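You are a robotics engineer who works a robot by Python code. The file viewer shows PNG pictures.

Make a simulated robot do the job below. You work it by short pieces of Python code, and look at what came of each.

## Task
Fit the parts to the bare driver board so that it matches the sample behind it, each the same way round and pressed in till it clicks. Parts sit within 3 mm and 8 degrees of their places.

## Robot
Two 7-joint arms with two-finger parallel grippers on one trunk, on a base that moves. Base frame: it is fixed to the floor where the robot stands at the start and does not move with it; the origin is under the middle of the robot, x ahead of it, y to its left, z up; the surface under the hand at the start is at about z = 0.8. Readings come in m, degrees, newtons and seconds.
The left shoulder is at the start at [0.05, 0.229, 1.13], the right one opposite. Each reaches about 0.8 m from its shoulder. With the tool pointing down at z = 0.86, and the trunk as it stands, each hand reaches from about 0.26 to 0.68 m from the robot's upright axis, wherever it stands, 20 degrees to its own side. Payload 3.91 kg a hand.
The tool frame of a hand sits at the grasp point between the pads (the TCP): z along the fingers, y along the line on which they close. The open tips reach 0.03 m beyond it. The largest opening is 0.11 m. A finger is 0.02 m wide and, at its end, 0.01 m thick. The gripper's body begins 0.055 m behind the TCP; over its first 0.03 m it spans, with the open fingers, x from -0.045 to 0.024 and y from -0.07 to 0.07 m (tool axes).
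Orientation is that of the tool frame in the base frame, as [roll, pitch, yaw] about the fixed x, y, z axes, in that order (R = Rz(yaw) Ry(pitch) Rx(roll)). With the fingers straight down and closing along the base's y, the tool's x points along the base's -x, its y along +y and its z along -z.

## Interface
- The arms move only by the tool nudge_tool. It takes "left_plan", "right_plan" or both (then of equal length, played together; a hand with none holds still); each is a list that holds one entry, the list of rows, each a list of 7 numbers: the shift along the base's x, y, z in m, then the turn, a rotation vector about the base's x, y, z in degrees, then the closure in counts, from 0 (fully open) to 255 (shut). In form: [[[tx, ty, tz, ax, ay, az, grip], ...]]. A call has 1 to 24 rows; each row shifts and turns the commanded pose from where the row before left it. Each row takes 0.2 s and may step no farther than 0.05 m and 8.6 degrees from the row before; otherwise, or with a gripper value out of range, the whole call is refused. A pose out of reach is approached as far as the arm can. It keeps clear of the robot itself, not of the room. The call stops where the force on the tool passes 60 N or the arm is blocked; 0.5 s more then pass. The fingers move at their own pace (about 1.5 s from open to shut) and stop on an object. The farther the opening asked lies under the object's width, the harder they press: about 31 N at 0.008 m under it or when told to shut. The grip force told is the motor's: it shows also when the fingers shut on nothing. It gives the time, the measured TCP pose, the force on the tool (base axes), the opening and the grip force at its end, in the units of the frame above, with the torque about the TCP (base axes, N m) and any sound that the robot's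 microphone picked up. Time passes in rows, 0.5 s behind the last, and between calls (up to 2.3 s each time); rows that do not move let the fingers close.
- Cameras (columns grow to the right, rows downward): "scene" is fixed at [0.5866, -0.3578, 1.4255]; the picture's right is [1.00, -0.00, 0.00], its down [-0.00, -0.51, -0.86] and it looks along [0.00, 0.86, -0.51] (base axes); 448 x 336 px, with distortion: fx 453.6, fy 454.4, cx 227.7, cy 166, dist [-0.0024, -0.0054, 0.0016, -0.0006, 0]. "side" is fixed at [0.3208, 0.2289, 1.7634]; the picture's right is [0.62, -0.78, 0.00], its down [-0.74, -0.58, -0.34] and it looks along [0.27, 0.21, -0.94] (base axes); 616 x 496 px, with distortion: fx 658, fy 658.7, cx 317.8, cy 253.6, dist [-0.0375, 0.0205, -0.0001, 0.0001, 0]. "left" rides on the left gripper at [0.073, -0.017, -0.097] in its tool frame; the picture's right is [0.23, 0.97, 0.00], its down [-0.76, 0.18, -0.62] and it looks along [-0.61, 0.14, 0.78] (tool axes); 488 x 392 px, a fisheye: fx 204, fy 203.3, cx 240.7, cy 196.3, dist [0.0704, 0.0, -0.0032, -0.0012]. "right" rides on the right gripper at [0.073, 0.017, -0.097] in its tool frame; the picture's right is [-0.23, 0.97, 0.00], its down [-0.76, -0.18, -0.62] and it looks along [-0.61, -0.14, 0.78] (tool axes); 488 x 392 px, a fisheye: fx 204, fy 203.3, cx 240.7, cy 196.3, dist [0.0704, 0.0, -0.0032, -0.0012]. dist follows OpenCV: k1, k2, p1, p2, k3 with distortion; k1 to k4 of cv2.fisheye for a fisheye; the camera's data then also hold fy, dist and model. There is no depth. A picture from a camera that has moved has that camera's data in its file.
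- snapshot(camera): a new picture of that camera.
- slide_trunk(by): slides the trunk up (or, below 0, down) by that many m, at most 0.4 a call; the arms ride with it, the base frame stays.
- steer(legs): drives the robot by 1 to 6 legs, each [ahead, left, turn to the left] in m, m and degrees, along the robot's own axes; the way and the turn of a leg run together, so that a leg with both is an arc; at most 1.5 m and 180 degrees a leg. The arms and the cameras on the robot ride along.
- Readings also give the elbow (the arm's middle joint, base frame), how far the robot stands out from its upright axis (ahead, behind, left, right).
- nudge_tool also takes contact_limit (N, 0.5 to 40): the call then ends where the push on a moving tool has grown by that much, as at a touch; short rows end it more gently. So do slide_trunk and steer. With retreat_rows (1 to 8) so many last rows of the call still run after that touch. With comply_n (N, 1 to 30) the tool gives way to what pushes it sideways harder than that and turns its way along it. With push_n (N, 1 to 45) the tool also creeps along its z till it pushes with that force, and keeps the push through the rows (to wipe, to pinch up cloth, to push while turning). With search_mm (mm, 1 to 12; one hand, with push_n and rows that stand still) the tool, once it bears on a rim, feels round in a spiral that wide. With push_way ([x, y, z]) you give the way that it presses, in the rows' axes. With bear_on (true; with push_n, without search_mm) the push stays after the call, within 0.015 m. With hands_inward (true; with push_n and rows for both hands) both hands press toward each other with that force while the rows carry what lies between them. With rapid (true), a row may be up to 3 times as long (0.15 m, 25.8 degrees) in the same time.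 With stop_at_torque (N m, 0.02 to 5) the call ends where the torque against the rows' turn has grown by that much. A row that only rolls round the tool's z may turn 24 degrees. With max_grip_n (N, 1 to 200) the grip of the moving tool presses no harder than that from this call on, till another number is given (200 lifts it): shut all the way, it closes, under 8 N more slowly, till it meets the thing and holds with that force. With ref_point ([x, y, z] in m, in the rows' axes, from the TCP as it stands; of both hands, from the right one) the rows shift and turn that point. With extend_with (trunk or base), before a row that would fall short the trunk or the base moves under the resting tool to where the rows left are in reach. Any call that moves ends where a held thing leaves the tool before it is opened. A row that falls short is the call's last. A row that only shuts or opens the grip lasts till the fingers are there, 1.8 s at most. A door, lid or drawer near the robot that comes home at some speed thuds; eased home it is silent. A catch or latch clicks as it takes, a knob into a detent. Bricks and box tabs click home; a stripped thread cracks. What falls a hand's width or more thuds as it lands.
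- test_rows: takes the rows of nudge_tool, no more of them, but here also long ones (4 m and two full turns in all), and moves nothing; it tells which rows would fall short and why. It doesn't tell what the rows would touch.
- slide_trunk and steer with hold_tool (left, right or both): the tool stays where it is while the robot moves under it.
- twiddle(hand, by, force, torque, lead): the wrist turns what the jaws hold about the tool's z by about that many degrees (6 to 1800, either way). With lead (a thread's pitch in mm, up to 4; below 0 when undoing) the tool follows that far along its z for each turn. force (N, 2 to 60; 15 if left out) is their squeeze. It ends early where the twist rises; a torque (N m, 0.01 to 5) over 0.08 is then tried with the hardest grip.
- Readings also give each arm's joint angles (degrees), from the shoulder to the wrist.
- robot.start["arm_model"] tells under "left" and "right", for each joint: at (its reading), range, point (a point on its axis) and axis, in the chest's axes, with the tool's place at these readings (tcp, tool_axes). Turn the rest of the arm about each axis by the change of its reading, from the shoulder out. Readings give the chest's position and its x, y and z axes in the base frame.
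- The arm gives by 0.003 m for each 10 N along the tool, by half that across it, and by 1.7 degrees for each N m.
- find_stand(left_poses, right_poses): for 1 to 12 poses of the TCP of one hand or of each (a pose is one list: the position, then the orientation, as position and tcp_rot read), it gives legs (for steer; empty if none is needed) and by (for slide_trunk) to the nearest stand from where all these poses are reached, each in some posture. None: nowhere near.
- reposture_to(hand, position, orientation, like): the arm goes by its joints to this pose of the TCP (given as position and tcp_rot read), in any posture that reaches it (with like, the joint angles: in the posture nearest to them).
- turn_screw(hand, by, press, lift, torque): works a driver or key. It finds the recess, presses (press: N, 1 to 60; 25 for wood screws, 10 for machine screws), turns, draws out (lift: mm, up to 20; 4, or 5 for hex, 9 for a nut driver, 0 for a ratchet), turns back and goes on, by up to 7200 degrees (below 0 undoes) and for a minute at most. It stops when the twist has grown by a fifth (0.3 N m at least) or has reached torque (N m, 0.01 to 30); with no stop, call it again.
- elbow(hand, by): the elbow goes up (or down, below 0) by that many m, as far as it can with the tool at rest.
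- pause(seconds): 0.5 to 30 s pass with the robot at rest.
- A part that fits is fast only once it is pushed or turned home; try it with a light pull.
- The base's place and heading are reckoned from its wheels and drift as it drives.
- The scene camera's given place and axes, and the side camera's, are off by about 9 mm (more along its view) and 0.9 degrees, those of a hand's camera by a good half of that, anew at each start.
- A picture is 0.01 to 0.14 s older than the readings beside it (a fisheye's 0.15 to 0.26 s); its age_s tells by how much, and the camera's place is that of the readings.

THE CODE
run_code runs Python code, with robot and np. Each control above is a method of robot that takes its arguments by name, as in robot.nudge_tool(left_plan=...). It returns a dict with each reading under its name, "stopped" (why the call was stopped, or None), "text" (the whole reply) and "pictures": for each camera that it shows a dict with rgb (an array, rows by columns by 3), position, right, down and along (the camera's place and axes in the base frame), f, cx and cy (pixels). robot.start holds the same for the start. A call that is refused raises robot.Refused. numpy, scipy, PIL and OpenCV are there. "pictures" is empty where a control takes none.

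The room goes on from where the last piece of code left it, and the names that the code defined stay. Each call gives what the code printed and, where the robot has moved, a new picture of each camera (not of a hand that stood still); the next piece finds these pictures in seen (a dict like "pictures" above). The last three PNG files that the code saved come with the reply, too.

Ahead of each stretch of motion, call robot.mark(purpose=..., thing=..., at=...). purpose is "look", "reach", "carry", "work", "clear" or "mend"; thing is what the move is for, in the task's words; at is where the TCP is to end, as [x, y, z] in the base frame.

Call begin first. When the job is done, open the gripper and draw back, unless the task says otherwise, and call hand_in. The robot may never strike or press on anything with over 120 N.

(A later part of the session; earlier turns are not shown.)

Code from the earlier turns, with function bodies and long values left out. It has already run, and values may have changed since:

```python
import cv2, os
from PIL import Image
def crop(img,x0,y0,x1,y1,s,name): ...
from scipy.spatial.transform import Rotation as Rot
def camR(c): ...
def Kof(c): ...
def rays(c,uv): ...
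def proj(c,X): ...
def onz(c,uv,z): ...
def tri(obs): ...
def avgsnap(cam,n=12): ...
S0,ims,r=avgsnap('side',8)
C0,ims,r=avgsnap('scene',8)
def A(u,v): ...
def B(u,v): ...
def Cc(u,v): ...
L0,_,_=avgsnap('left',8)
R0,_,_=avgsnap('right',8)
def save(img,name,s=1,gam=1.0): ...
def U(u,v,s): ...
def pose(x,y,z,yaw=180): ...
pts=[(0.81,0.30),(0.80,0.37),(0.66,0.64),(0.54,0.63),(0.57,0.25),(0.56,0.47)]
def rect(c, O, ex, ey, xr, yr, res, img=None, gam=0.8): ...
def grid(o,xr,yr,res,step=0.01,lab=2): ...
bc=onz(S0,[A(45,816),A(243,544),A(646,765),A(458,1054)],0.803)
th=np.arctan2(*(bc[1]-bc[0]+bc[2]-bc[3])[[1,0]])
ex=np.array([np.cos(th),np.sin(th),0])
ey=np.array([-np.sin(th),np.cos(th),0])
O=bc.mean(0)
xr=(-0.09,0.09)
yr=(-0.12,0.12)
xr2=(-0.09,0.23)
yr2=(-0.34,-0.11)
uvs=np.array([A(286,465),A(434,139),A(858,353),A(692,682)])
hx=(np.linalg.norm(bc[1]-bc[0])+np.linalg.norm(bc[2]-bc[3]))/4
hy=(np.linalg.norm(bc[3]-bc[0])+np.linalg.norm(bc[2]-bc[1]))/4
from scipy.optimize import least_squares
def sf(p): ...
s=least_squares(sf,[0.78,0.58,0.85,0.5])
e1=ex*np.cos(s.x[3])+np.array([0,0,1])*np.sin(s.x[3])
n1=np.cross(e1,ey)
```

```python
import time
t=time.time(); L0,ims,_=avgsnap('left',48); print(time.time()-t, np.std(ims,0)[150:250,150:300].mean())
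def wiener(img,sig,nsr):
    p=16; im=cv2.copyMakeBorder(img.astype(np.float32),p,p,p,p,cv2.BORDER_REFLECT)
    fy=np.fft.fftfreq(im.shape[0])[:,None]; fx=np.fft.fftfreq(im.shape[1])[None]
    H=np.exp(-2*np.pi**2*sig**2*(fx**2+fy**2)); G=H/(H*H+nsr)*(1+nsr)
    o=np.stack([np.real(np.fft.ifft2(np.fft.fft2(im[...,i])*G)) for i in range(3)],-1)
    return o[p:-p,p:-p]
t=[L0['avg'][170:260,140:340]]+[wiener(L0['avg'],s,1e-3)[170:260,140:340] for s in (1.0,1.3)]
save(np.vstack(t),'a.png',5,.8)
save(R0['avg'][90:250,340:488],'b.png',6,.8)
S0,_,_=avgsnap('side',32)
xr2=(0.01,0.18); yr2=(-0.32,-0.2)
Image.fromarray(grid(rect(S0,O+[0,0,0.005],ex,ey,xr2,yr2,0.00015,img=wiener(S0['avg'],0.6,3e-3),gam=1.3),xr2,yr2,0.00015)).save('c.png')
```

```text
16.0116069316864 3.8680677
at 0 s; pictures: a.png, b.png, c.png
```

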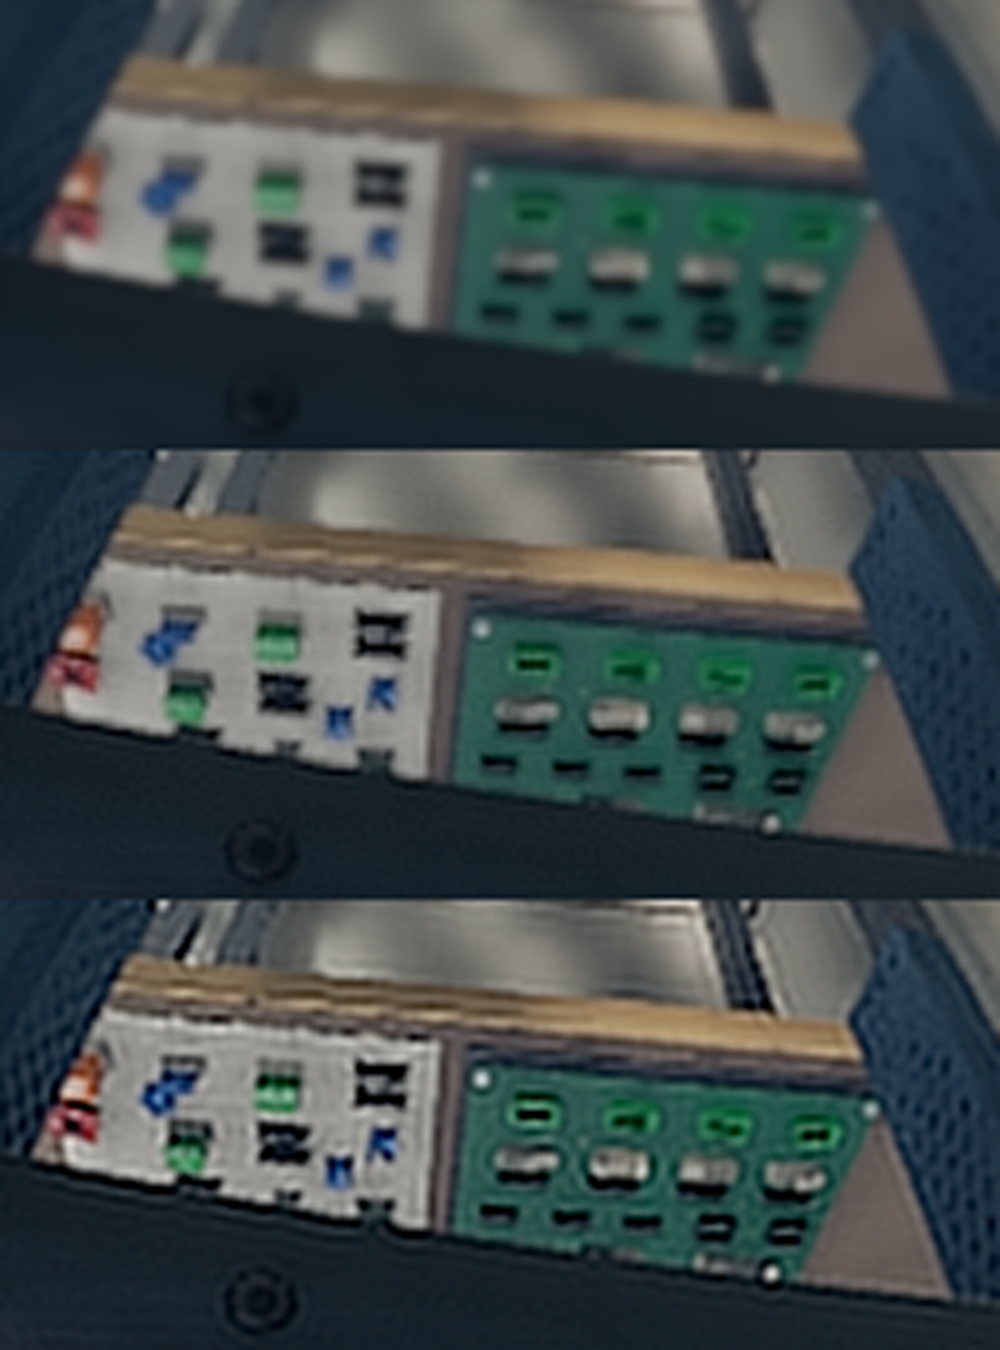

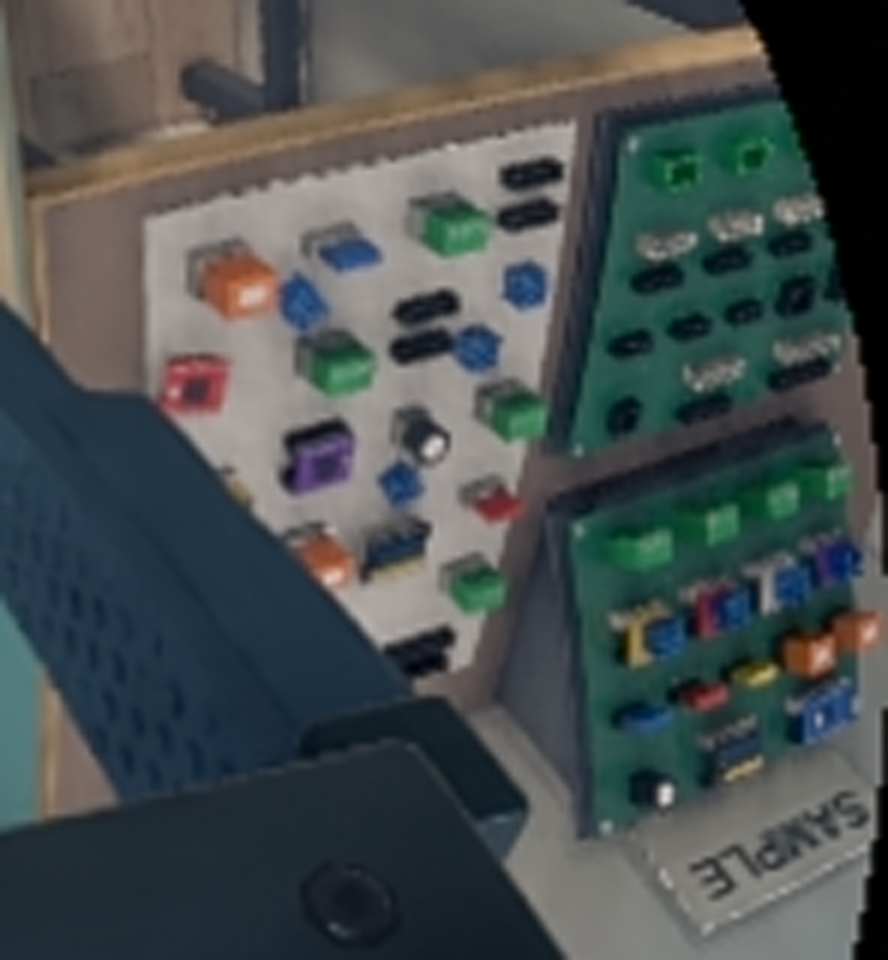

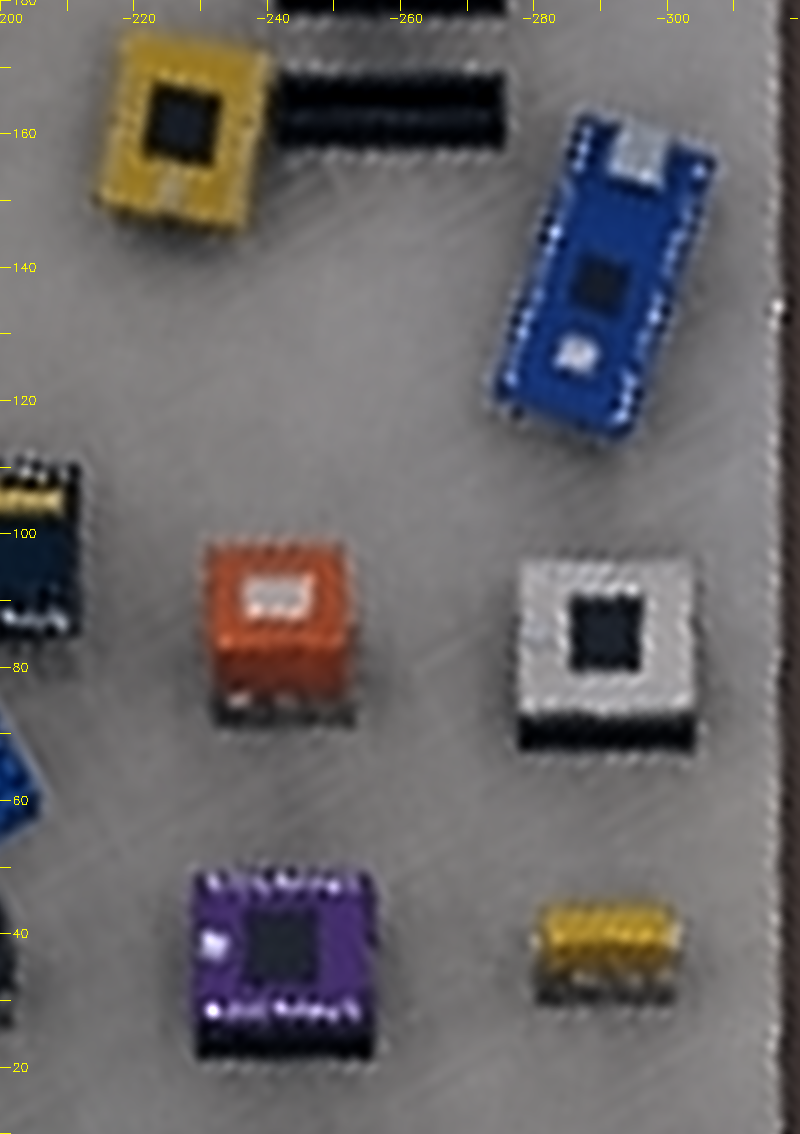

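```python
print(tri([(R0,U(425,35,2.5)),(L0,U(240,75,2.5))]),tri([(R0,U(425,35,2.5)),(L0,U(420,78,2.5))]))
for z in (0.3,0.45,0.6): print(z,onz(L0,[U(240,77,2.5),U(420,80,2.5),U(462,70,2.5)],z).ravel(), onz(R0,U(405,40,2.5),z))
print(onz(L0,[U(505,42,2.5),U(525,10,2.5),U(365,30,2.5)],0.05))
AM=robot.start['arm_model']['left']
def fk(q,am=AM):
    R=np.eye(3); t=np.zeros(3); pts=[]
    for i in range(7):
        p=np.array(am['point'][i]); a=np.array(am['axis'][i]); a=a/np.linalg.norm(a)
        Ri=Rot.from_rotvec(a*np.radians(q[i]-am['at'][i])).as_matrix()
        pts.append(R@p+t)
        t=t+R@(p-Ri@p); R=R@Ri
    return R@np.array(am['tcp'])+t, R@np.array(am['tool_axes']).T, np.array(pts)
def Rh(h): return Rot.from_euler('xyz',[180,0,180+h],degrees=True).as_matrix()
rg=np.array(AM['range'])
def ik(p,R,q0):
    def f(q):
        a,b,_=fk(q)
        return np.r_[(a-p)*1000,Rot.from_matrix(b@R.T).as_rotvec()*300,(q-q0)*0.01]
    s=least_squares(f,np.clip(q0,rg[:,0]+3,rg[:,1]-3),bounds=(rg[:,0]+2,rg[:,1]-2))
    return s.x,np.linalg.norm(s.fun[:6])
def b2w(x,y,z=0): return np.array([O[0],O[1],0])+ex*x+ey*y+np.array([0,0,z])
T=[(58,58,.85,7),(58,58,.85,97),(-58,70,.85,7),(-58,70,.85,-83),(-58,-70,.85,7),(-55,-290,.84,7),(-55,-290,.90,7),(-15,-305,.83,-93),(-15,-305,.83,177),(138,-290,.83,-10),(160,-226,.83,2),(160,-226,.9,2),(20,0,.92,-83),(20,0,.92,97)]
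for bx,by,h in [(0.05,0.2,-45),(0.06,0.24,-55),(0.08,0.28,-40)]:
    Rb=Rot.from_euler('z',h,degrees=True).as_matrix(); print(bx,by,h)
    for x,y,z,hd in T:
        pw=b2w(x/1000,y/1000,z); p=Rb.T@(pw-[bx,by,1.1286])
        q,e=ik(p,Rh(hd-h),np.array(AM['at'])); el=Rb@fk(q)[2][3]+[bx,by,1.1286]
        print((x,y,z,hd),np.round(q),round(e,1),np.round(el,2))
```

```text
(array([ 0.19  , -0.169 ,  0.3866]), [0.0134, 0.0134]) (array([ 0.1214, -0.1535, -0.0527]), [0.1383, 0.1383])
0.3 [ 0.2005 -0.2223  0.3     0.1981  0.1035  0.3     0.1757  0.1669  0.3   ] [[ 0.1495 -0.2292  0.3   ]]
0.45 [ 0.2079 -0.1145  0.45    0.2059  0.1548  0.45    0.1874  0.2072  0.45  ] [[ 0.191  -0.1863  0.45  ]]
0.6 [ 0.2152 -0.0067  0.6     0.2137  0.2061  0.6     0.1991  0.2475  0.6   ] [[ 0.2326 -0.1434  0.6   ]]
[[ 0.09    0.1729  0.05  ]
 [ 0.0213  0.1978  0.05  ]
 [ 0.0903 -0.1131  0.05  ]]
0.05 0.2 -45
(58, 58, 0.85, 7) [ 31. 113. -86.  74. 133. -51.  -2.] 0.0 [0.42 0.57 1.22]
(58, 58, 0.85, 97) [ 13. 114. -79.  74. 148. -46.  80.] 0.0 [0.44 0.55 1.24]
(-58, 70, 0.85, 7) [  47.  130. -102.  100.  118.  -43.    6.] 0.0 [0.33 0.6  1.25]
(-58, 70, 0.85, -83) [  60.  132. -104.  100.  107.  -51.  -79.] 0.0 [0.3  0.62 1.22]
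(-58, -70, 0.85, 7) [ 23. 126. -77. 117. 109. -35.  38.] 0.0 [0.39 0.56 1.28]
(-55, -290, 0.84, 7) [  3.  89. -22. 116.  80. -74.  80.] 0.0 [0.48 0.53 1.11]
(-55, -290, 0.9, 7) [  8.  96. -20. 119.  90. -77.  79.] 0.0 [0.48 0.53 1.16]
(-15, -305, 0.83, -93) [ 15.  78. -26. 106.  76. -82. -27.] 0.0 [0.49 0.52 1.06]
(-15, -305, 0.83, 177) [  16.   79.  -29.  106.   77.  -82. -117.] 0.0 [0.49 0.52 1.07]
(138, -290, 0.83, -10) [ 41.  63. -33.  63.  67. -90.  24.] 0.0 [0.52 0.44 1.03]
(160, -226, 0.83, 2) [ 37.  68. -30.  57.  70. -88.  27.] 0.0 [0.51 0.46 1.04]
(160, -226, 0.9, 2) [ 43.  71. -28.  61.  70. -97.  28.] 0.0 [0.51 0.47 1.06]
(20, 0, 0.92, -83) [ 47. 125. -80.  95. 113. -63. -71.] 0.0 [0.35 0.6  1.24]
(20, 0, 0.92, 97) [ 18. 129. -74.  95. 138. -48.  95.] 0.0 [0.39 0.54 1.3 ]
0.06 0.24 -55
(58, 58, 0.85, 7) [  53.  125. -106.   83.  124.  -50.    3.] 0.0 [0.42 0.59 1.22]
(58, 58, 0.85, 97) [  25.  122. -101.   83.  155.  -40.   76.] 0.0 [0.46 0.54 1.26]
(-58, 70, 0.85, 7) [  62.  145. -112.  106.  107.  -48.   12.] 0.0 [0.31 0.62 1.24]
(-58, 70, 0.85, -83) [  62.  145. -112.  106.  107.  -48.  -78.] 0.0 [0.31 0.62 1.24]
(-58, -70, 0.85, 7) [ 28. 133. -92. 123. 109. -28.  40.] 0.0 [0.42 0.54 1.3 ]
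(-55, -290, 0.84, 7) [  9. 106. -42. 122.  87. -55.  88.] 0.0 [0.52 0.5  1.2 ]
(-55, -290, 0.9, 7) [ 17. 113. -40. 125.  97. -60.  83.] 0.0 [0.5  0.51 1.24]
(-15, -305, 0.83, -93) [  4. 100. -34. 112.  89. -59. -19.] 0.0 [0.54 0.5  1.17]
(-15, -305, 0.83, 177) [   4.  100.  -33.  112.   89.  -59. -109.] 0.0 [0.54 0.5  1.17]
(138, -290, 0.83, -10) [ 16.  79. -22.  73.  81. -81.  33.] 0.0 [0.55 0.47 1.07]
(160, -226, 0.83, 2) [  2.  89. -22.  69.  96. -71.  35.] 0.0 [0.54 0.49 1.12]
(160, -226, 0.9, 2) [  8.  98. -27.  72. 103. -75.  35.] 0.0 [0.54 0.5  1.16]
(20, 0, 0.92, -83) [ 60. 137. -92. 102. 108. -65. -68.] 0.0 [0.35 0.61 1.23]
(20, 0, 0.92, 97) [ 22. 137. -90. 102. 144. -41.  91.] 0.0 [0.42 0.53 1.33]
0.08 0.28 -40
(58, 58, 0.85, 7) [ 19. 114. -66.  94. 118. -47.  22.] 0.0 [0.43 0.66 1.24]
(58, 58, 0.85, 97) [  3. 118. -59.  94. 130. -40. 105.] 0.0 [0.45 0.64 1.26]
(-58, 70, 0.85, 7) [ 26. 128. -83. 119. 109. -33.  30.] 0.0 [0.37 0.67 1.29]
(-58, 70, 0.85, -83) [ 36. 128. -87. 119. 103. -40. -57.] 0.0 [0.35 0.69 1.27]
(-58, -70, 0.85, 7) [ 16. 117. -56. 127.  91. -45.  67.] 0.0 [0.43 0.66 1.25]
(-55, -290, 0.84, 7) [  30.   56.  -34.  113.   63. -101.   85.] 0.0 [0.51 0.55 0.98]
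(-55, -290, 0.9, 7) [-41. 135.  16. 116. 111. -48.  87.] 0.0 [0.53 0.49 1.28]
(-15, -305, 0.83, -93) [ 39.  57. -43. 102.  65. -96. -20.] 0.0 [0.52 0.53 1.  ]
(-15, -305, 0.83, 177) [  42.   58.  -48.  102.   67.  -94. -109.] 0.0 [0.53 0.54 1.01]
(138, -290, 0.83, -10) [ 52.  49. -42.  64.  61. -94.  33.] 0.0 [0.55 0.48 1.01]
(160, -226, 0.83, 2) [ 47.  55. -37.  63.  63. -93.  39.] 0.0 [0.54 0.52 1.01]
(160, -226, 0.9, 2) [  54.   57.  -36.   67.   64. -102.   40.] 0.0 [0.55 0.52 1.04]
(20, 0, 0.92, -83) [ 34. 121. -62. 110. 108. -61. -52.] 0.0 [0.39 0.68 1.25]
(20, 0, 0.92, 97) [  9. 130. -54. 110. 126. -45. 118.] 0.0 [0.41 0.63 1.31]
at 0 s; pictures: none, as the robot has not moved
```

```python
thh=np.radians(-40); V=np.array([[np.sin(thh)/thh,-(1-np.cos(thh))/thh],[(1-np.cos(thh))/thh,np.sin(thh)/thh]])
leg=np.linalg.solve(V,[0.06,0.18]); print(leg)
robot.mark(purpose="reach",thing="parts on the mat",at=[0.569,0.296,1.068])
r=robot.steer(legs=[[float(leg[0]),float(leg[1]),-40.0]])
print(r['text'])
```

```text
[-0.0053  0.1936]
time_s: 2.4
left_position: [0.5705, 0.2854, 1.0674]
left_tcp_rot: [-180.0, 0.0, 138.9]
left_contact_force: [-0.7, -0.1, 0.4]
left_wrist_torque: [-0.03, -0.03, -0.02]
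left_opening: 0.1101
left_grip_force: 0.0
left_joint angles: [20.4, 105.8, -5.0, 117.9, 110.7, -96.8, 25.6]
left_elbow: [0.4392, 0.5499, 1.2136]
right_position: [0.4144, -0.1221, 1.0758]
right_tcp_rot: [-179.9, -0.1, 139.0]
right_contact_force: [-1.3, -0.4, -0.2]
right_wrist_torque: [0.0, -0.01, -0.02]
right_opening: 0.11
right_grip_force: 0.0
right_joint angles: [99.8, 10.0, -78.3, 79.6, -82.6, 104.8, -108.5]
right_elbow: [0.1502, -0.2523, 1.1851]
trunk travel left (down, up): [-0.35, 0.153]
robot x, y, heading: [0.0608, 0.1765, -40.8]
stands out: [0.509, 0.295, 0.596, 0.328]
chest position: [0.06, 0.1781, 1.1291]
chest axes: [[0.7545, -0.6563, 0.0002], [0.6563, 0.7545, 0.0002], [-0.0003, -0.0001, 1.0]]
at 2 s; pictures: scene, right, left, side
```

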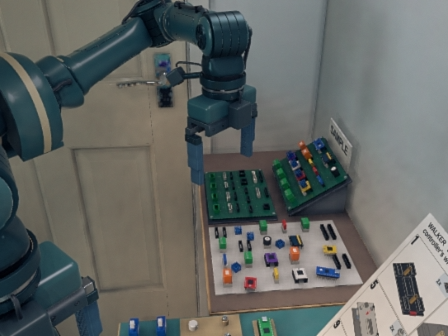

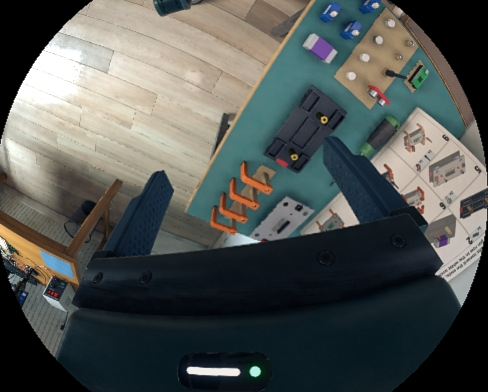

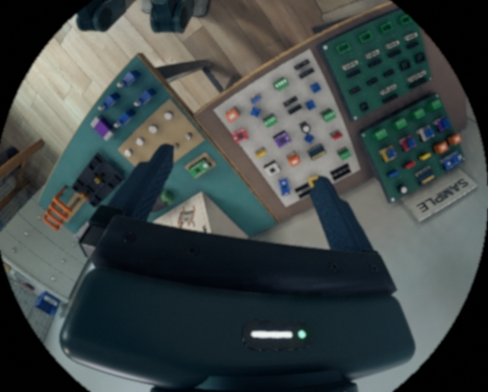

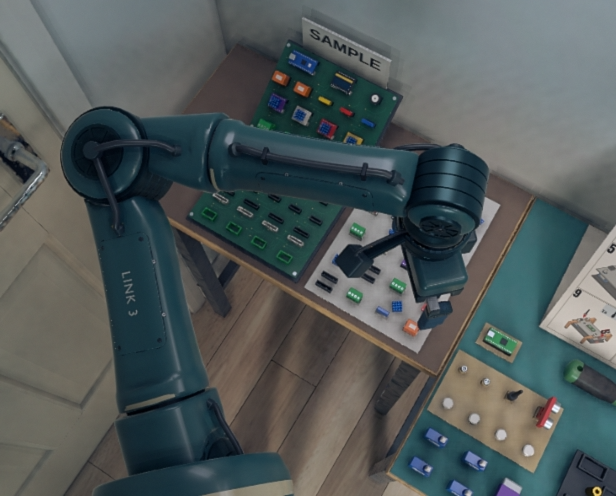

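```python
VIEWS=[]; LAST=r
def state(r=None):
    r=r or LAST
    return np.array(r['left_position'],float), Rot.from_euler('xyz',r['left_tcp_rot'],degrees=True).as_matrix()
def view(name,n=24):
    c,ims,_=avgsnap('left',n)
    c['name']=name; c['tp'],c['tR']=state(); c['open']=LAST['left_opening']; c['q']=np.array(LAST['left_joint angles']); c['chest']=np.array(LAST['chest position']); c['chestR']=np.array(LAST['chest axes']).T
    c['dec']=wiener(c['avg'],1.15,3e-3)
    VIEWS.append(c); return c
def cnt(w): return int(round(np.clip(255*(1-w/0.11),0,255)))
GRIP=0
def rows_path(p0,R0,wps,R1,g0,g1,step=0.04,rstep=8.0,nmin=1,ease=True):
    P=np.array([p0]+list(wps),float); seg=np.linalg.norm(np.diff(P,axis=0),axis=1); L=seg.sum()
    rv=Rot.from_matrix(R1@R0.T).as_rotvec(degrees=True) if not isinstance(R1,(int,float)) else np.array([0,0,R1*1.0])
    k=1.25 if ease else 1
    n=int(max(nmin,np.ceil(k*L/step),np.ceil(np.linalg.norm(rv)/rstep))); n=min(n,24)
    u=np.linspace(0,1,n+1)
    s=(0.5*u+0.5*(3*u**2-2*u**3)) if ease else u
    cs=np.r_[0,np.cumsum(seg)]
    Q=np.c_[[np.interp(s*L,cs,P[:,i]) for i in range(3)]].T if L>1e-9 else np.repeat(P[:1],n+1,0)
    return [[*map(float,Q[i+1]-Q[i]),*map(float,rv/n),int(round(g0+(g1-g0)*(i+1)/n))] for i in range(n)]
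def brief(r):
    print('t',r['time_s'],'p',r['left_position'],'rot',r['left_tcp_rot'],'F',r['left_contact_force'],'T',r['left_wrist_torque'],'open',r['left_opening'],'gf',r['left_grip_force'],'stopped',r['stopped'])
    known=('time_s','left_','right_','trunk travel','robot x','stands out','chest ')
    for l in r['text'].split('\n'):
        if not l.startswith(known): print('   |',l)
def run(rows,**kw):
    global LAST,GRIP
    LAST=robot.nudge_tool(left_plan=[rows],**kw); GRIP=rows[-1][6]; brief(LAST); return LAST
v=view('stand')
p0,R0_=state()
tgt=b2w(-0.035,-0.193,0.94)
robot.mark(purpose="reach",thing="terminal block",at=list(map(float,tgt)))
r=run(rows_path(p0,R0_,[tgt],Rh(7.2),0,cnt(0.07)))
print(tgt,r['left_joint angles'],r['left_elbow'],r['chest position'])
v=view('mat1',32)
save(v['dec'][20:270,60:420],'a.png',3.5,.8)
save(VIEWS[0]['dec'][0:240,180:488],'b.png',4,.8)
```

```text
t 4.4 p [0.5947, 0.3624, 0.9405] rot [179.9, 0.0, -172.8] F [0.7, -0.6, -0.8] T [0.0, -0.02, 0.0] open 0.0698 gf 0.0 stopped None
   | left joints allow a turn about the tool's z of: [230.0, -140.0]
[0.5924 0.3618 0.94  ] [29.7, 114.9, -46.6, 117.9, 103.3, -67.9, 57.9] [0.403, 0.5641, 1.2381] [0.0604, 0.1784, 1.1291]
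at 4 s; pictures: scene, left, side, a.png, b.png
```

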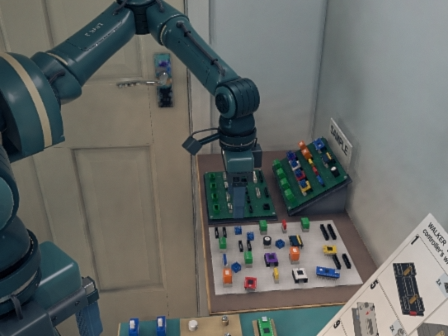

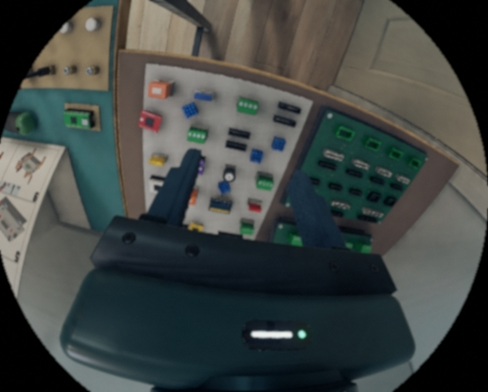

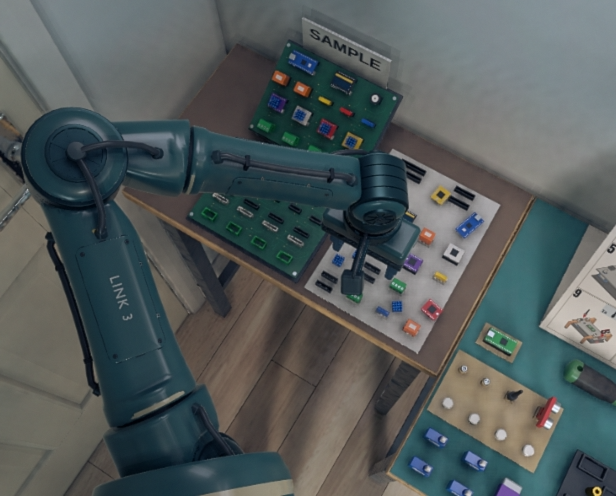

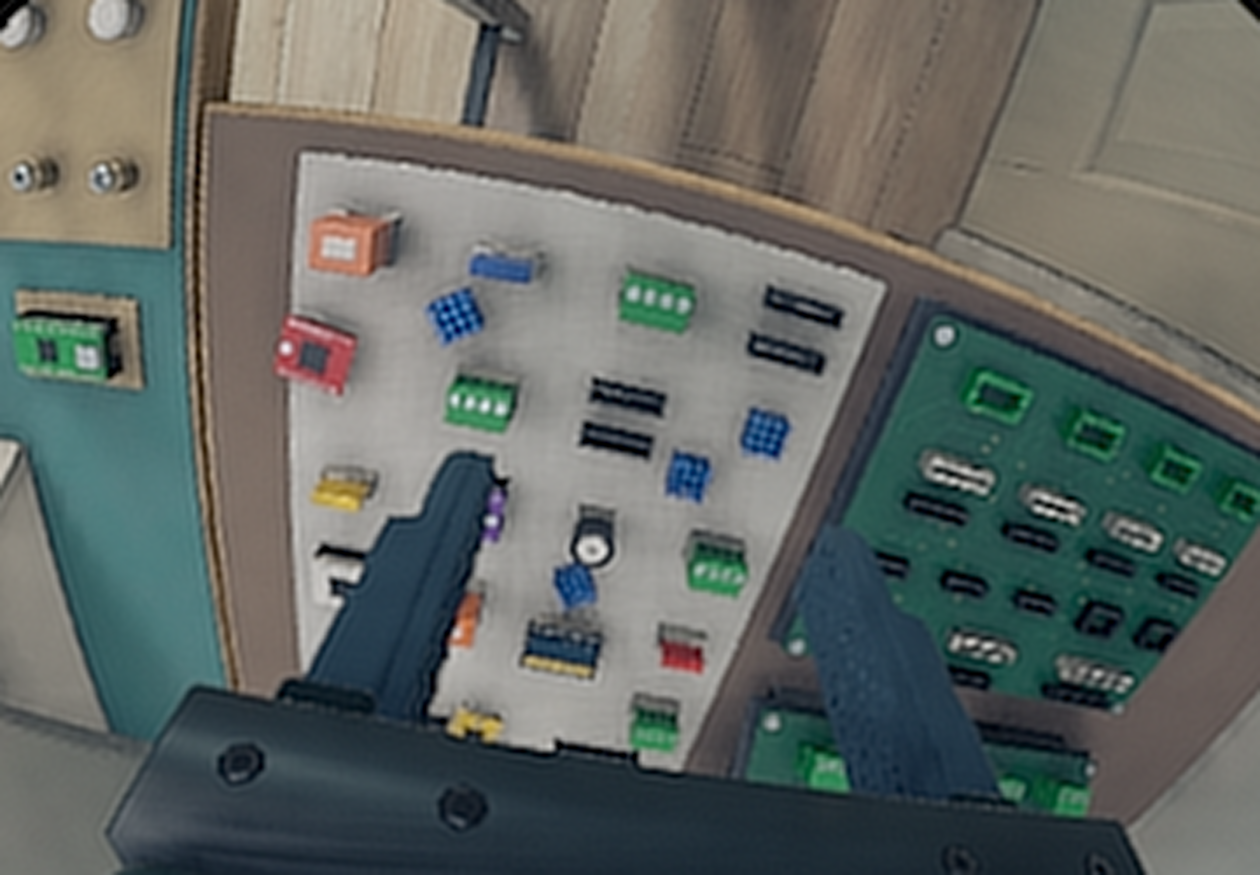

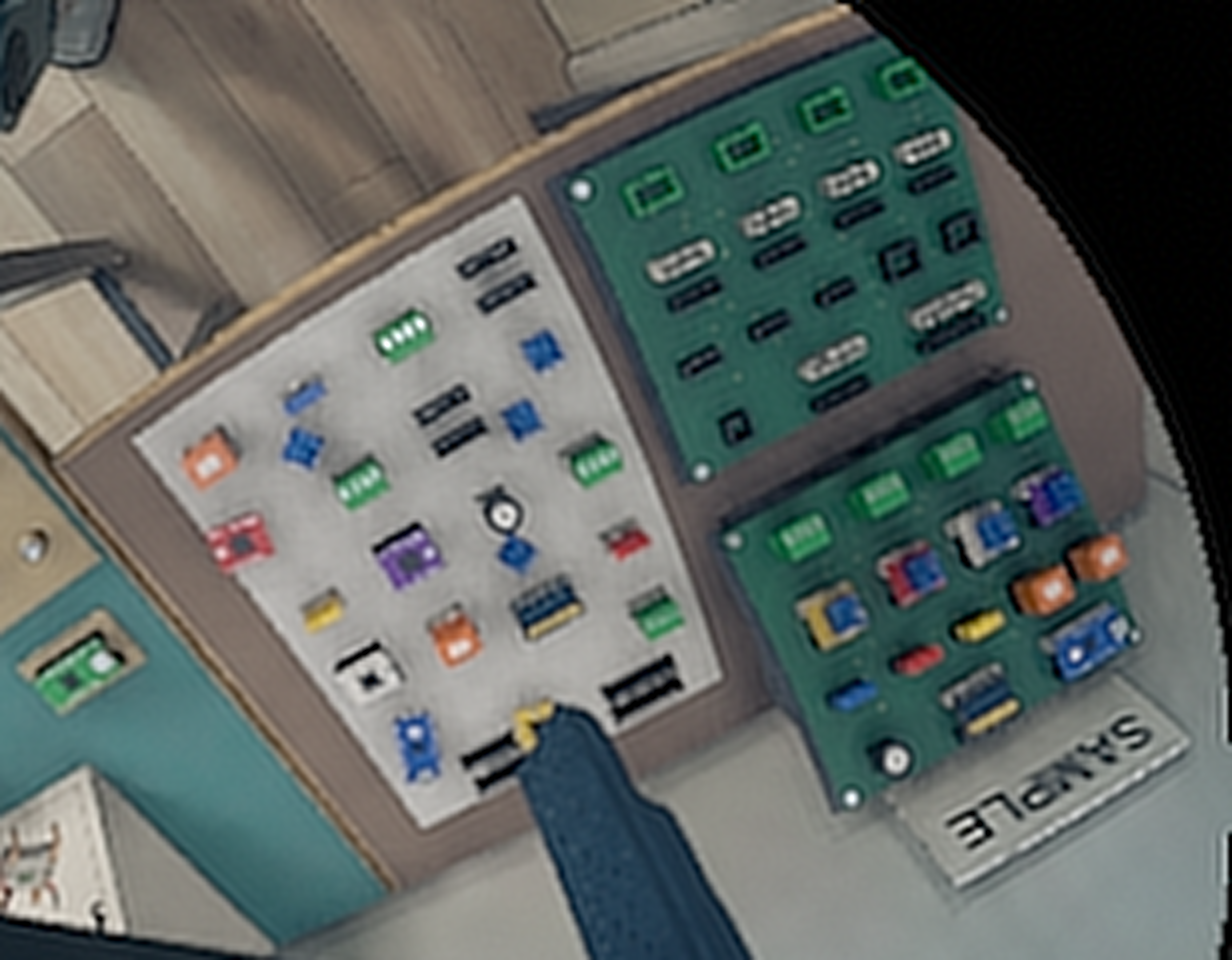

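```python
vs,v1=VIEWS[0],VIEWS[1]
def D1(u,v): return (60+(u+.5)/3.5-.5,20+(v+.5)/3.5-.5)
def D0(u,v): return (180+(u+.5)/4-.5,(v+.5)/4-.5)
def blob(c,uv,sign=1,sg=1.6):
    g=c['avg'].mean(2).astype(np.float32)
    d=sign*(cv2.GaussianBlur(g,(0,0),sg*0.6)-cv2.GaussianBlur(g,(0,0),sg*1.6))
    x,y=int(round(uv[0])),int(round(uv[1]))
    w=cv2.resize(d[y-4:y+5,x-4:x+5],None,fx=20,fy=20,interpolation=cv2.INTER_LANCZOS4)
    w[:50]=-1e9;w[-50:]=-1e9;w[:,:50]=-1e9;w[:,-50:]=-1e9
    j,i=np.unravel_index(w.argmax(),w.shape)
    return np.array([x-4+(i+.5)/20-.5,y-4+(j+.5)/20-.5])
OBS={
 'bNR':dict(S=A(458,1054),C=Cc(107,485),v0=D0(581,189),v1=D1(944,335)),
 'bFR':dict(S=A(646,765),C=Cc(418,465),v0=D0(702,471),v1=D1(797,647)),
 'bFL':dict(S=A(243,544),C=Cc(351,251),v0=D0(1001,316),v1=D1(1119,708)),
 'sNR':dict(S=A(692,682),C=Cc(497,439),v0=D0(734,540),v1=D1(771,722)),
 'sFR':dict(S=A(858,353),C=Cc(777,286),v0=D0(851,798)),
 'sNL':dict(S=A(286,465),v0=D0(1028,384),v1=D1(1090,771)),
 'buz':dict(S=B(380,461),C=Cc(385,594),v0=D0(505,516),v1=D1(593,549)),
 'rel1':dict(S=B(490,784),C=Cc(186,762),v0=D0(208,467),v1=D1(338,248)),
 'rel2':dict(S=B(551,416),C=Cc(524,650),v0=D0(457,650)),
 'redchip':dict(S=B(568,717),C=Cc(303,810),v0=D0(241,545),v1=D1(313,356)),
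 'redpot':dict(S=B(589,735),v1=D1(287,348)),
 'whchip':dict(S=B(657,488),C=Cc(551,762),v0=D0(373,680)),
 'mat1':dict(S=B(58,629),C=Cc(94,535),v0=D0(519,196),v1=D1(887,282)),
 'mat2':dict(S=B(411,73),C=Cc(712,500),v0=D0(722,677)),
 'mat3':dict(S=B(842,299),C=Cc(864,817),v0=D0(422,829)),
 'mat4':dict(S=B(512,893),C=Cc(127,872),v0=D0(134,438),v1=D1(300,153)),
 'T1':dict(S=B(256,663),v0=D0(404,333),v1=D1(657,300)),
 'T2':dict(S=B(430,623),v0=D0(361,486),v1=D1(479,405)),
}
CAMS=dict(S=S0,C=C0,v0=vs,v1=v1)
for k,o in OBS.items():
    if k[0] in 'bs' and k!='buz' or k in('redpot',):
        for n in o: o[n]=blob(CAMS[n],o[n],1,1.3)
def pert(c,d):
    R=camR(c); R2=Rot.from_rotvec(d[3:]).as_matrix()@R
    o=dict(c); o['position']=c['position']+R.T@d[:3]; o['right'],o['down'],o['along']=R2; return o
names=list(OBS)
X0=np.array([tri([(CAMS[n],uv) for n,uv in OBS[k].items()])[0] for k in names])
def unpack(p):
    he=p[:6]
    return dict(S=pert(S0,p[6:12]),C=pert(C0,p[12:18]),v0=pert(vs,he+p[18:24]),v1=pert(v1,he+p[24:30])),p[30:].reshape(-1,3)
sg=np.r_[[.003]*3,[.006]*3,[.01]*3,[.015]*3,[.01]*3,[.015]*3,[.0015]*3,[.003]*3,[.0005]*3,[.002]*3]
def res(p):
    cs,X=unpack(p); o=[]
    for i,k in enumerate(names):
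        for n,uv in OBS[k].items(): o+=list((proj(cs[n],X[i])[0]-uv)/0.3)
    ix=lambda k:X[names.index(k)]
    o+=[(ix(a)[2]-ix(b)[2])/0.0004 for a,b in [('mat1','mat2'),('mat1','mat3'),('mat1','mat4'),('bNR','bFR'),('bNR','bFL'),('rel1','rel2'),('T1','T2')]]
    return np.r_[o,p[:30]/sg]
s=least_squares(res,np.r_[np.zeros(30),X0.ravel()],x_scale=0.001,loss='soft_l1')
print(s.x[:30].reshape(5,6)); cs,X=unpack(s.x)
cov=np.linalg.inv(s.jac.T@s.jac); print(np.sqrt(np.diag(cov))[:36])
for i,k in enumerate(names): print(k,X[i],{n:np.round(proj(cs[n],X[i])[0]-uv,1).tolist() for n,uv in OBS[k].items()})
```

```text
[[-0.0008 -0.0023 -0.0018 -0.0025  0.0032  0.002 ]
 [ 0.0025  0.0016  0.     -0.0006  0.0025 -0.0149]
 [ 0.0005  0.0034 -0.0056 -0.0008  0.0101  0.0117]
 [ 0.0006 -0.0014  0.     -0.0014  0.0006 -0.001 ]
 [-0.0001  0.0001 -0.      0.0003  0.      0.0007]]
[0.0021 0.0029 0.0031 0.0035 0.0048 0.005  0.0056 0.006  0.0066 0.006  0.0058 0.0058 0.0052 0.0049 0.0073 0.0038 0.0057 0.0042 0.0015 0.0017 0.0012 0.003
 0.0025 0.0023 0.0005 0.0005 0.0005 0.0019 0.0019 0.0019 0.0023 0.0025 0.0049 0.0029 0.0027 0.0049]
bNR [0.5432 0.4519 0.8069] {'S': [0.1, 0.1], 'C': [0.1, -0.1], 'v0': [0.1, -0.1], 'v1': [-0.0, 0.0]}
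bFR [0.6839 0.4678 0.8069] {'S': [0.2, 0.0], 'C': [0.0, -0.0], 'v0': [-0.0, -0.0], 'v1': [0.1, -0.0]}
bFL [0.6622 0.6592 0.807 ] {'S': [-0.1, 0.0], 'C': [0.1, 0.1], 'v0': [-0.1, 0.1], 'v1': [0.1, 0.0]}
sNR [0.7187 0.4717 0.8194] {'S': [0.1, -0.0], 'C': [-0.1, 0.1], 'v0': [-0.0, 0.2], 'v1': [0.1, -0.0]}
sFR [0.838  0.4855 0.8946] {'S': [-0.1, 0.0], 'C': [0.1, -0.0], 'v0': [-0.1, 0.0]}
sNL [0.6966 0.6627 0.8201] {'S': [0.0, -0.0], 'v0': [0.0, -0.0], 'v1': [-0.0, -0.0]}
buz [0.6623 0.3686 0.8149] {'S': [-0.1, -0.2], 'C': [0.1, -0.1], 'v0': [-0.1, -0.1], 'v1': [-0.1, -0.1]}
rel1 [0.5811 0.2614 0.8228] {'S': [-0.0, 0.2], 'C': [0.0, -0.1], 'v0': [0.2, -0.2], 'v1': [-0.1, 0.1]}
rel2 [0.7142 0.3254 0.8229] {'S': [0.2, 0.1], 'C': [-0.0, 0.1], 'v0': [0.8, -0.1]}
redchip [0.6247 0.2536 0.8065] {'S': [0.0, 0.1], 'C': [-0.1, 0.0], 'v0': [0.1, -0.2], 'v1': [-0.1, 0.2]}
redpot [0.6238 0.2436 0.8074] {'S': [0.0, -0.0], 'v1': [-0.0, -0.0]}
whchip [0.7203 0.2783 0.8083] {'S': [-0.3, -0.0], 'C': [-0.0, 0.1], 'v0': [-0.2, 0.3]}
mat1 [0.5375 0.4292 0.7954] {'S': [-0.3, 0.1], 'C': [-0.3, 0.1], 'v0': [-0.0, -0.1], 'v1': [-0.3, 0.4]}
mat2 [0.8168 0.4614 0.7952] {'S': [0.0, -0.0], 'C': [-0.3, -0.3], 'v0': [-0.1, 0.3]}
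mat3 [0.8386 0.2644 0.7955] {'S': [0.0, 0.0], 'C': [0.1, 0.1], 'v0': [0.1, -0.2]}
mat4 [0.56   0.2327 0.7954] {'S': [-0.2, -0.1], 'C': [0.1, -0.0], 'v0': [-0.3, 0.5], 'v1': [0.1, -0.1]}
T1 [0.5685 0.3579 0.8157] {'S': [0.1, -0.3], 'v0': [-0.1, 0.2], 'v1': [0.2, -0.2]}
T2 [0.6207 0.3151 0.8157] {'S': [0.2, -0.1], 'v0': [0.1, -0.3], 'v1': [-0.0, -0.1]}
at 4 s; pictures: none, as the robot has not moved
```

```python
def zoom(c,cx,cy,hw,hh,s,key='dec',gam=0.7):
    x0,y0=int(cx-hw),int(cy-hh)
    im=np.clip(c[key][y0:y0+2*hh,x0:x0+2*hw],0,255).astype(np.float32)
    im=cv2.resize(im,None,fx=s,fy=s,interpolation=cv2.INTER_CUBIC)
    im=np.ascontiguousarray(np.clip(255*(np.clip(im,0,255)/255)**gam,0,255).astype(np.uint8))
    return im,(lambda uv:(np.array(uv)-[x0,y0]+.5)*s-.5)
def drawbox(im,f,c,Rm,t,lo,hi,col=(255,255,0)):
    V=np.array([[x,y,z] for x in (lo[0],hi[0]) for y in (lo[1],hi[1]) for z in (lo[2],hi[2])])@Rm.T+t
    for i in range(8):
        for b in (1,2,4):
            if not i&b:
                pts=f(proj(c,np.linspace(V[i],V[i|b],6)))
                cv2.polylines(im,[np.round(pts*16).astype(np.int32)],False,col,1,cv2.LINE_AA,4)
L0['dec']=wiener(L0['avg'],1.15,3e-3); L0['tp'],L0['tR']=state(robot.start); L0['open']=0.1101
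tiles=[]
for c in (L0,vs,v1):
    row=[]
    for sgn in (-1,1):
        w=c['open']/2
        uv=proj(c,c['tp']+c['tR']@[0,sgn*(w+.005),0.02])[0]
        im,f=zoom(c,uv[0],uv[1],30,25,8,gam=0.5)
        drawbox(im,f,c,c['tR'],c['tp'],(-.01,sgn*w,0.0),(.01,sgn*(w+.01),0.03))
        row.append(im)
    tiles.append(np.hstack(row))
Image.fromarray(np.vstack(tiles)).save('a.png')
C1,_,_=avgsnap('scene',8)
crop(C1['rgb'],200,130,280,230,9,'b.png')
save(R0['avg'][120:270,90:420],'c.png',4,.5)
print(v1['tR'].T@(v1['position']-v1['tp']), vs['tR'].T@(vs['position']-vs['tp'])); print(camR(v1)@v1['tR']); print(camR(vs)@vs['tR'])
```

```text
[ 0.0722 -0.0176 -0.0963] [ 0.0715 -0.0163 -0.0983]
[[ 0.2261  0.9741 -0.0003]
 [-0.7626  0.1768 -0.6222]
 [-0.6061  0.1409  0.7828]]
[[ 0.2289  0.9734  0.0003]
 [-0.761   0.1792 -0.6234]
 [-0.607   0.1424  0.7819]]
at 4 s; pictures: a.png, b.png, c.png
```

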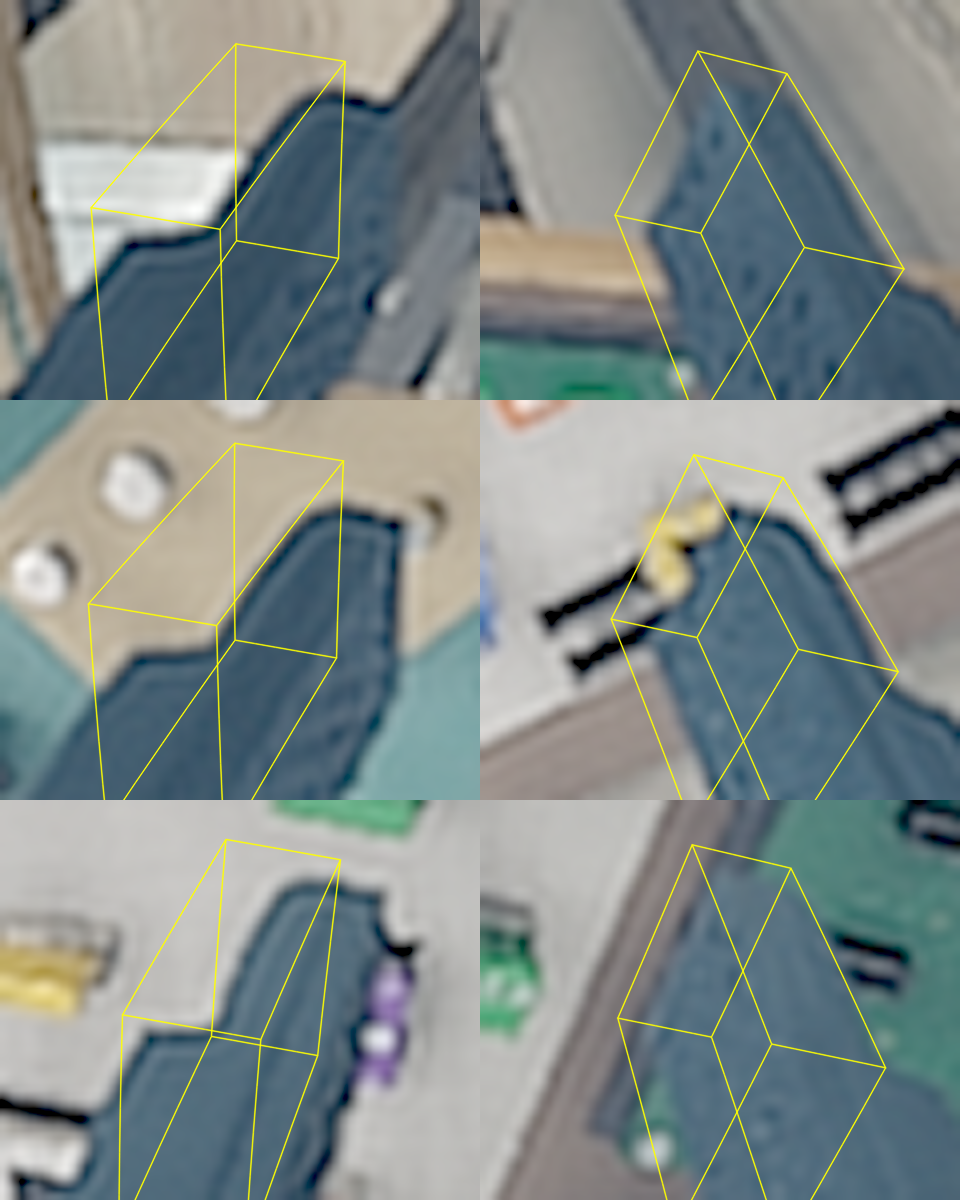

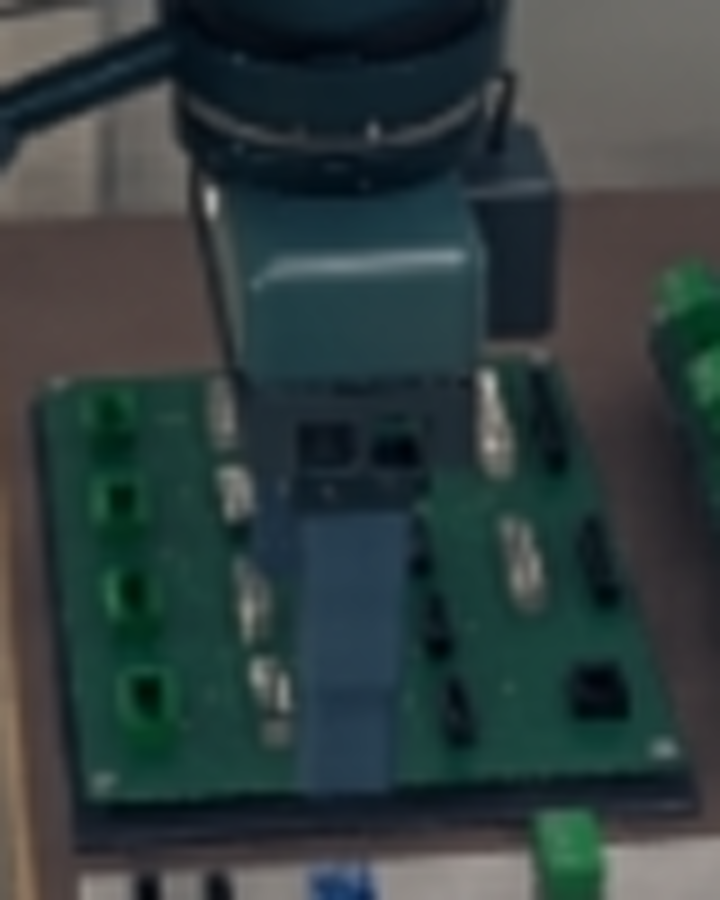

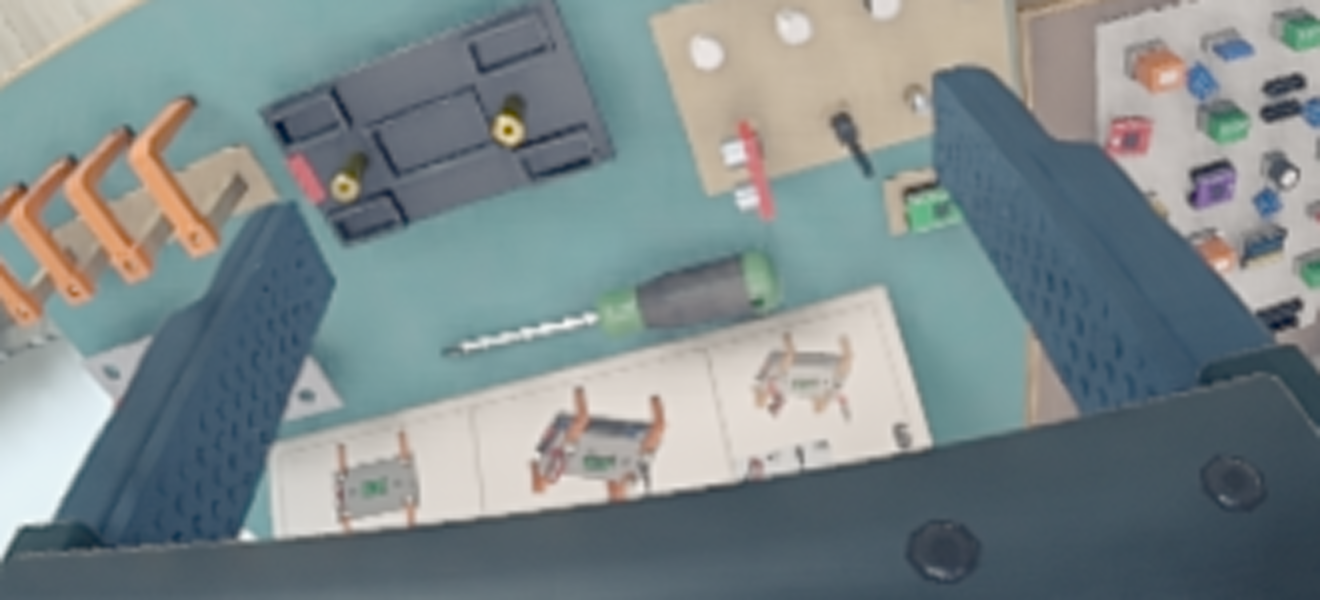

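```python
import shutil,importlib
print(shutil.which('gcc'),shutil.which('cc'),[m for m in ('numba','torch','matplotlib','skimage','sklearn') if importlib.util.find_spec(m)],os.cpu_count())
def tilepx(c,sgn,u,v):
    w=c['open']/2; uv=proj(c,c['tp']+c['tR']@[0,sgn*(w+.005),0.02])[0]
    return np.array([int(uv[0]-30),int(uv[1]-25)])+(np.array([u,v])+.5)/8-.5
FO=[(0.1101,-1,1,tilepx(vs,-1,405,122)),(0.1101,-1,-1,tilepx(vs,-1,397,290)),(0.1101,1,1,tilepx(vs,1,728-480,108)),(0.1101,1,-1,tilepx(vs,1,655-480,250)),
    (0.0698,-1,1,tilepx(v1,-1,381,95)),(0.0698,1,1,tilepx(v1,1,717-480,76))]
Rn=camR(L0)@L0['tR']+camR(vs)@vs['tR']+camR(v1)@v1['tR']; u_,_,vt=np.linalg.svd(Rn); Rn=u_@vt; print(Rn)
NOM=dict(L0); NOM['position']=np.array([0.073,-0.017,-0.097]); NOM['right'],NOM['down'],NOM['along']=Rn
def res2(p):
    c=pert(NOM,p[:6]); hw,dy=p[-2:]
    o=[(proj(c,[sx*hw,sy*(w/2+dy),0.03])[0]-uv)/0.7 for w,sy,sx,uv in FO]
    return np.r_[res(p[:-2]),np.ravel(o),dy/0.0004]
sg[18:30]=np.r_[[.001]*3,[.002]*3,[.001]*3,[.002]*3]
s=least_squares(res2,np.r_[s.x,0.009,0],x_scale=0.001,loss='soft_l1')
print(s.x[:30].reshape(5,6),s.x[-2:],s.fun[-13:]); cs,X=unpack(s.x[:-2])
for i,k in enumerate(names): print(k,X[i])
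HE=s.x[:6].copy()
```

```text
None None [] 2
[[ 0.2267  0.974  -0.0001]
 [-0.7623  0.1774 -0.6224]
 [-0.6062  0.1412  0.7827]]
[[-0.0037 -0.0012 -0.0028 -0.0021  0.0047  0.001 ]
 [ 0.0037  0.0024 -0.0023 -0.0007  0.0006 -0.0158]
 [ 0.0002  0.0027 -0.0096 -0.0002  0.0089  0.0112]
 [ 0.001  -0.0002  0.0004 -0.0002  0.0001 -0.001 ]
 [-0.0003 -0.0002 -0.0009 -0.0001 -0.0002  0.0009]] [0.0089 0.0001] [-0.4161 -0.2507 -0.4781  0.2841 -0.0235 -0.2393 -0.1656 -0.3161  0.9935  0.2771 -0.1358  0.3434  0.2272]
bNR [0.5441 0.4487 0.8088]
bFR [0.6848 0.4645 0.8088]
bFL [0.6633 0.6558 0.8089]
sNR [0.7196 0.4683 0.8214]
sFR [0.839  0.4821 0.8967]
sNL [0.6977 0.6593 0.8219]
buz [0.6631 0.3653 0.8169]
rel1 [0.5817 0.2582 0.8248]
rel2 [0.7149 0.322  0.8249]
redchip [0.6253 0.2503 0.8085]
redpot [0.6244 0.2403 0.8093]
whchip [0.721  0.2749 0.8103]
mat1 [0.5383 0.426  0.7974]
mat2 [0.8178 0.4579 0.7972]
mat3 [0.8394 0.2608 0.7976]
mat4 [0.5606 0.2295 0.7974]
T1 [0.5692 0.3547 0.8177]
T2 [0.6214 0.3118 0.8177]
at 4 s; pictures: none, as the robot has not moved
```

```python
p0,R0_=state()
tgt=np.array([0.5692,0.3547,0.862])
robot.mark(purpose="reach",thing="terminal block",at=list(map(float,tgt)))
rows=rows_path(p0,R0_,[[0.5692,0.3547,0.885],tgt],Rh(6.5),GRIP,cnt(0.036),nmin=5)
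MOVES=[rows]
r=run(rows)
v=view('T1hover',40); v2=v
save(v['dec'][40:250,80:440],'a.png',3.5,.8)
print(v['tR'].T@(v['position']-v['tp']),r['left_joint angles'],r['chest position'])
```

```text
t 5.8 p [0.5692, 0.3549, 0.8605] rot [179.9, -0.1, -173.2] F [0.2, 0.5, 0.3] T [0.03, 0.03, 0.01] open 0.0353 gf 0.1 stopped None
   | left joints allow a turn about the tool's z of: [230.0, -100.0]
[ 0.0725 -0.0188 -0.097 ] [24.3, 109.4, -54.4, 121.8, 91.2, -56.8, 66.4] [0.0604, 0.1784, 1.1291]
at 6 s; pictures: scene, left, side, a.png
```

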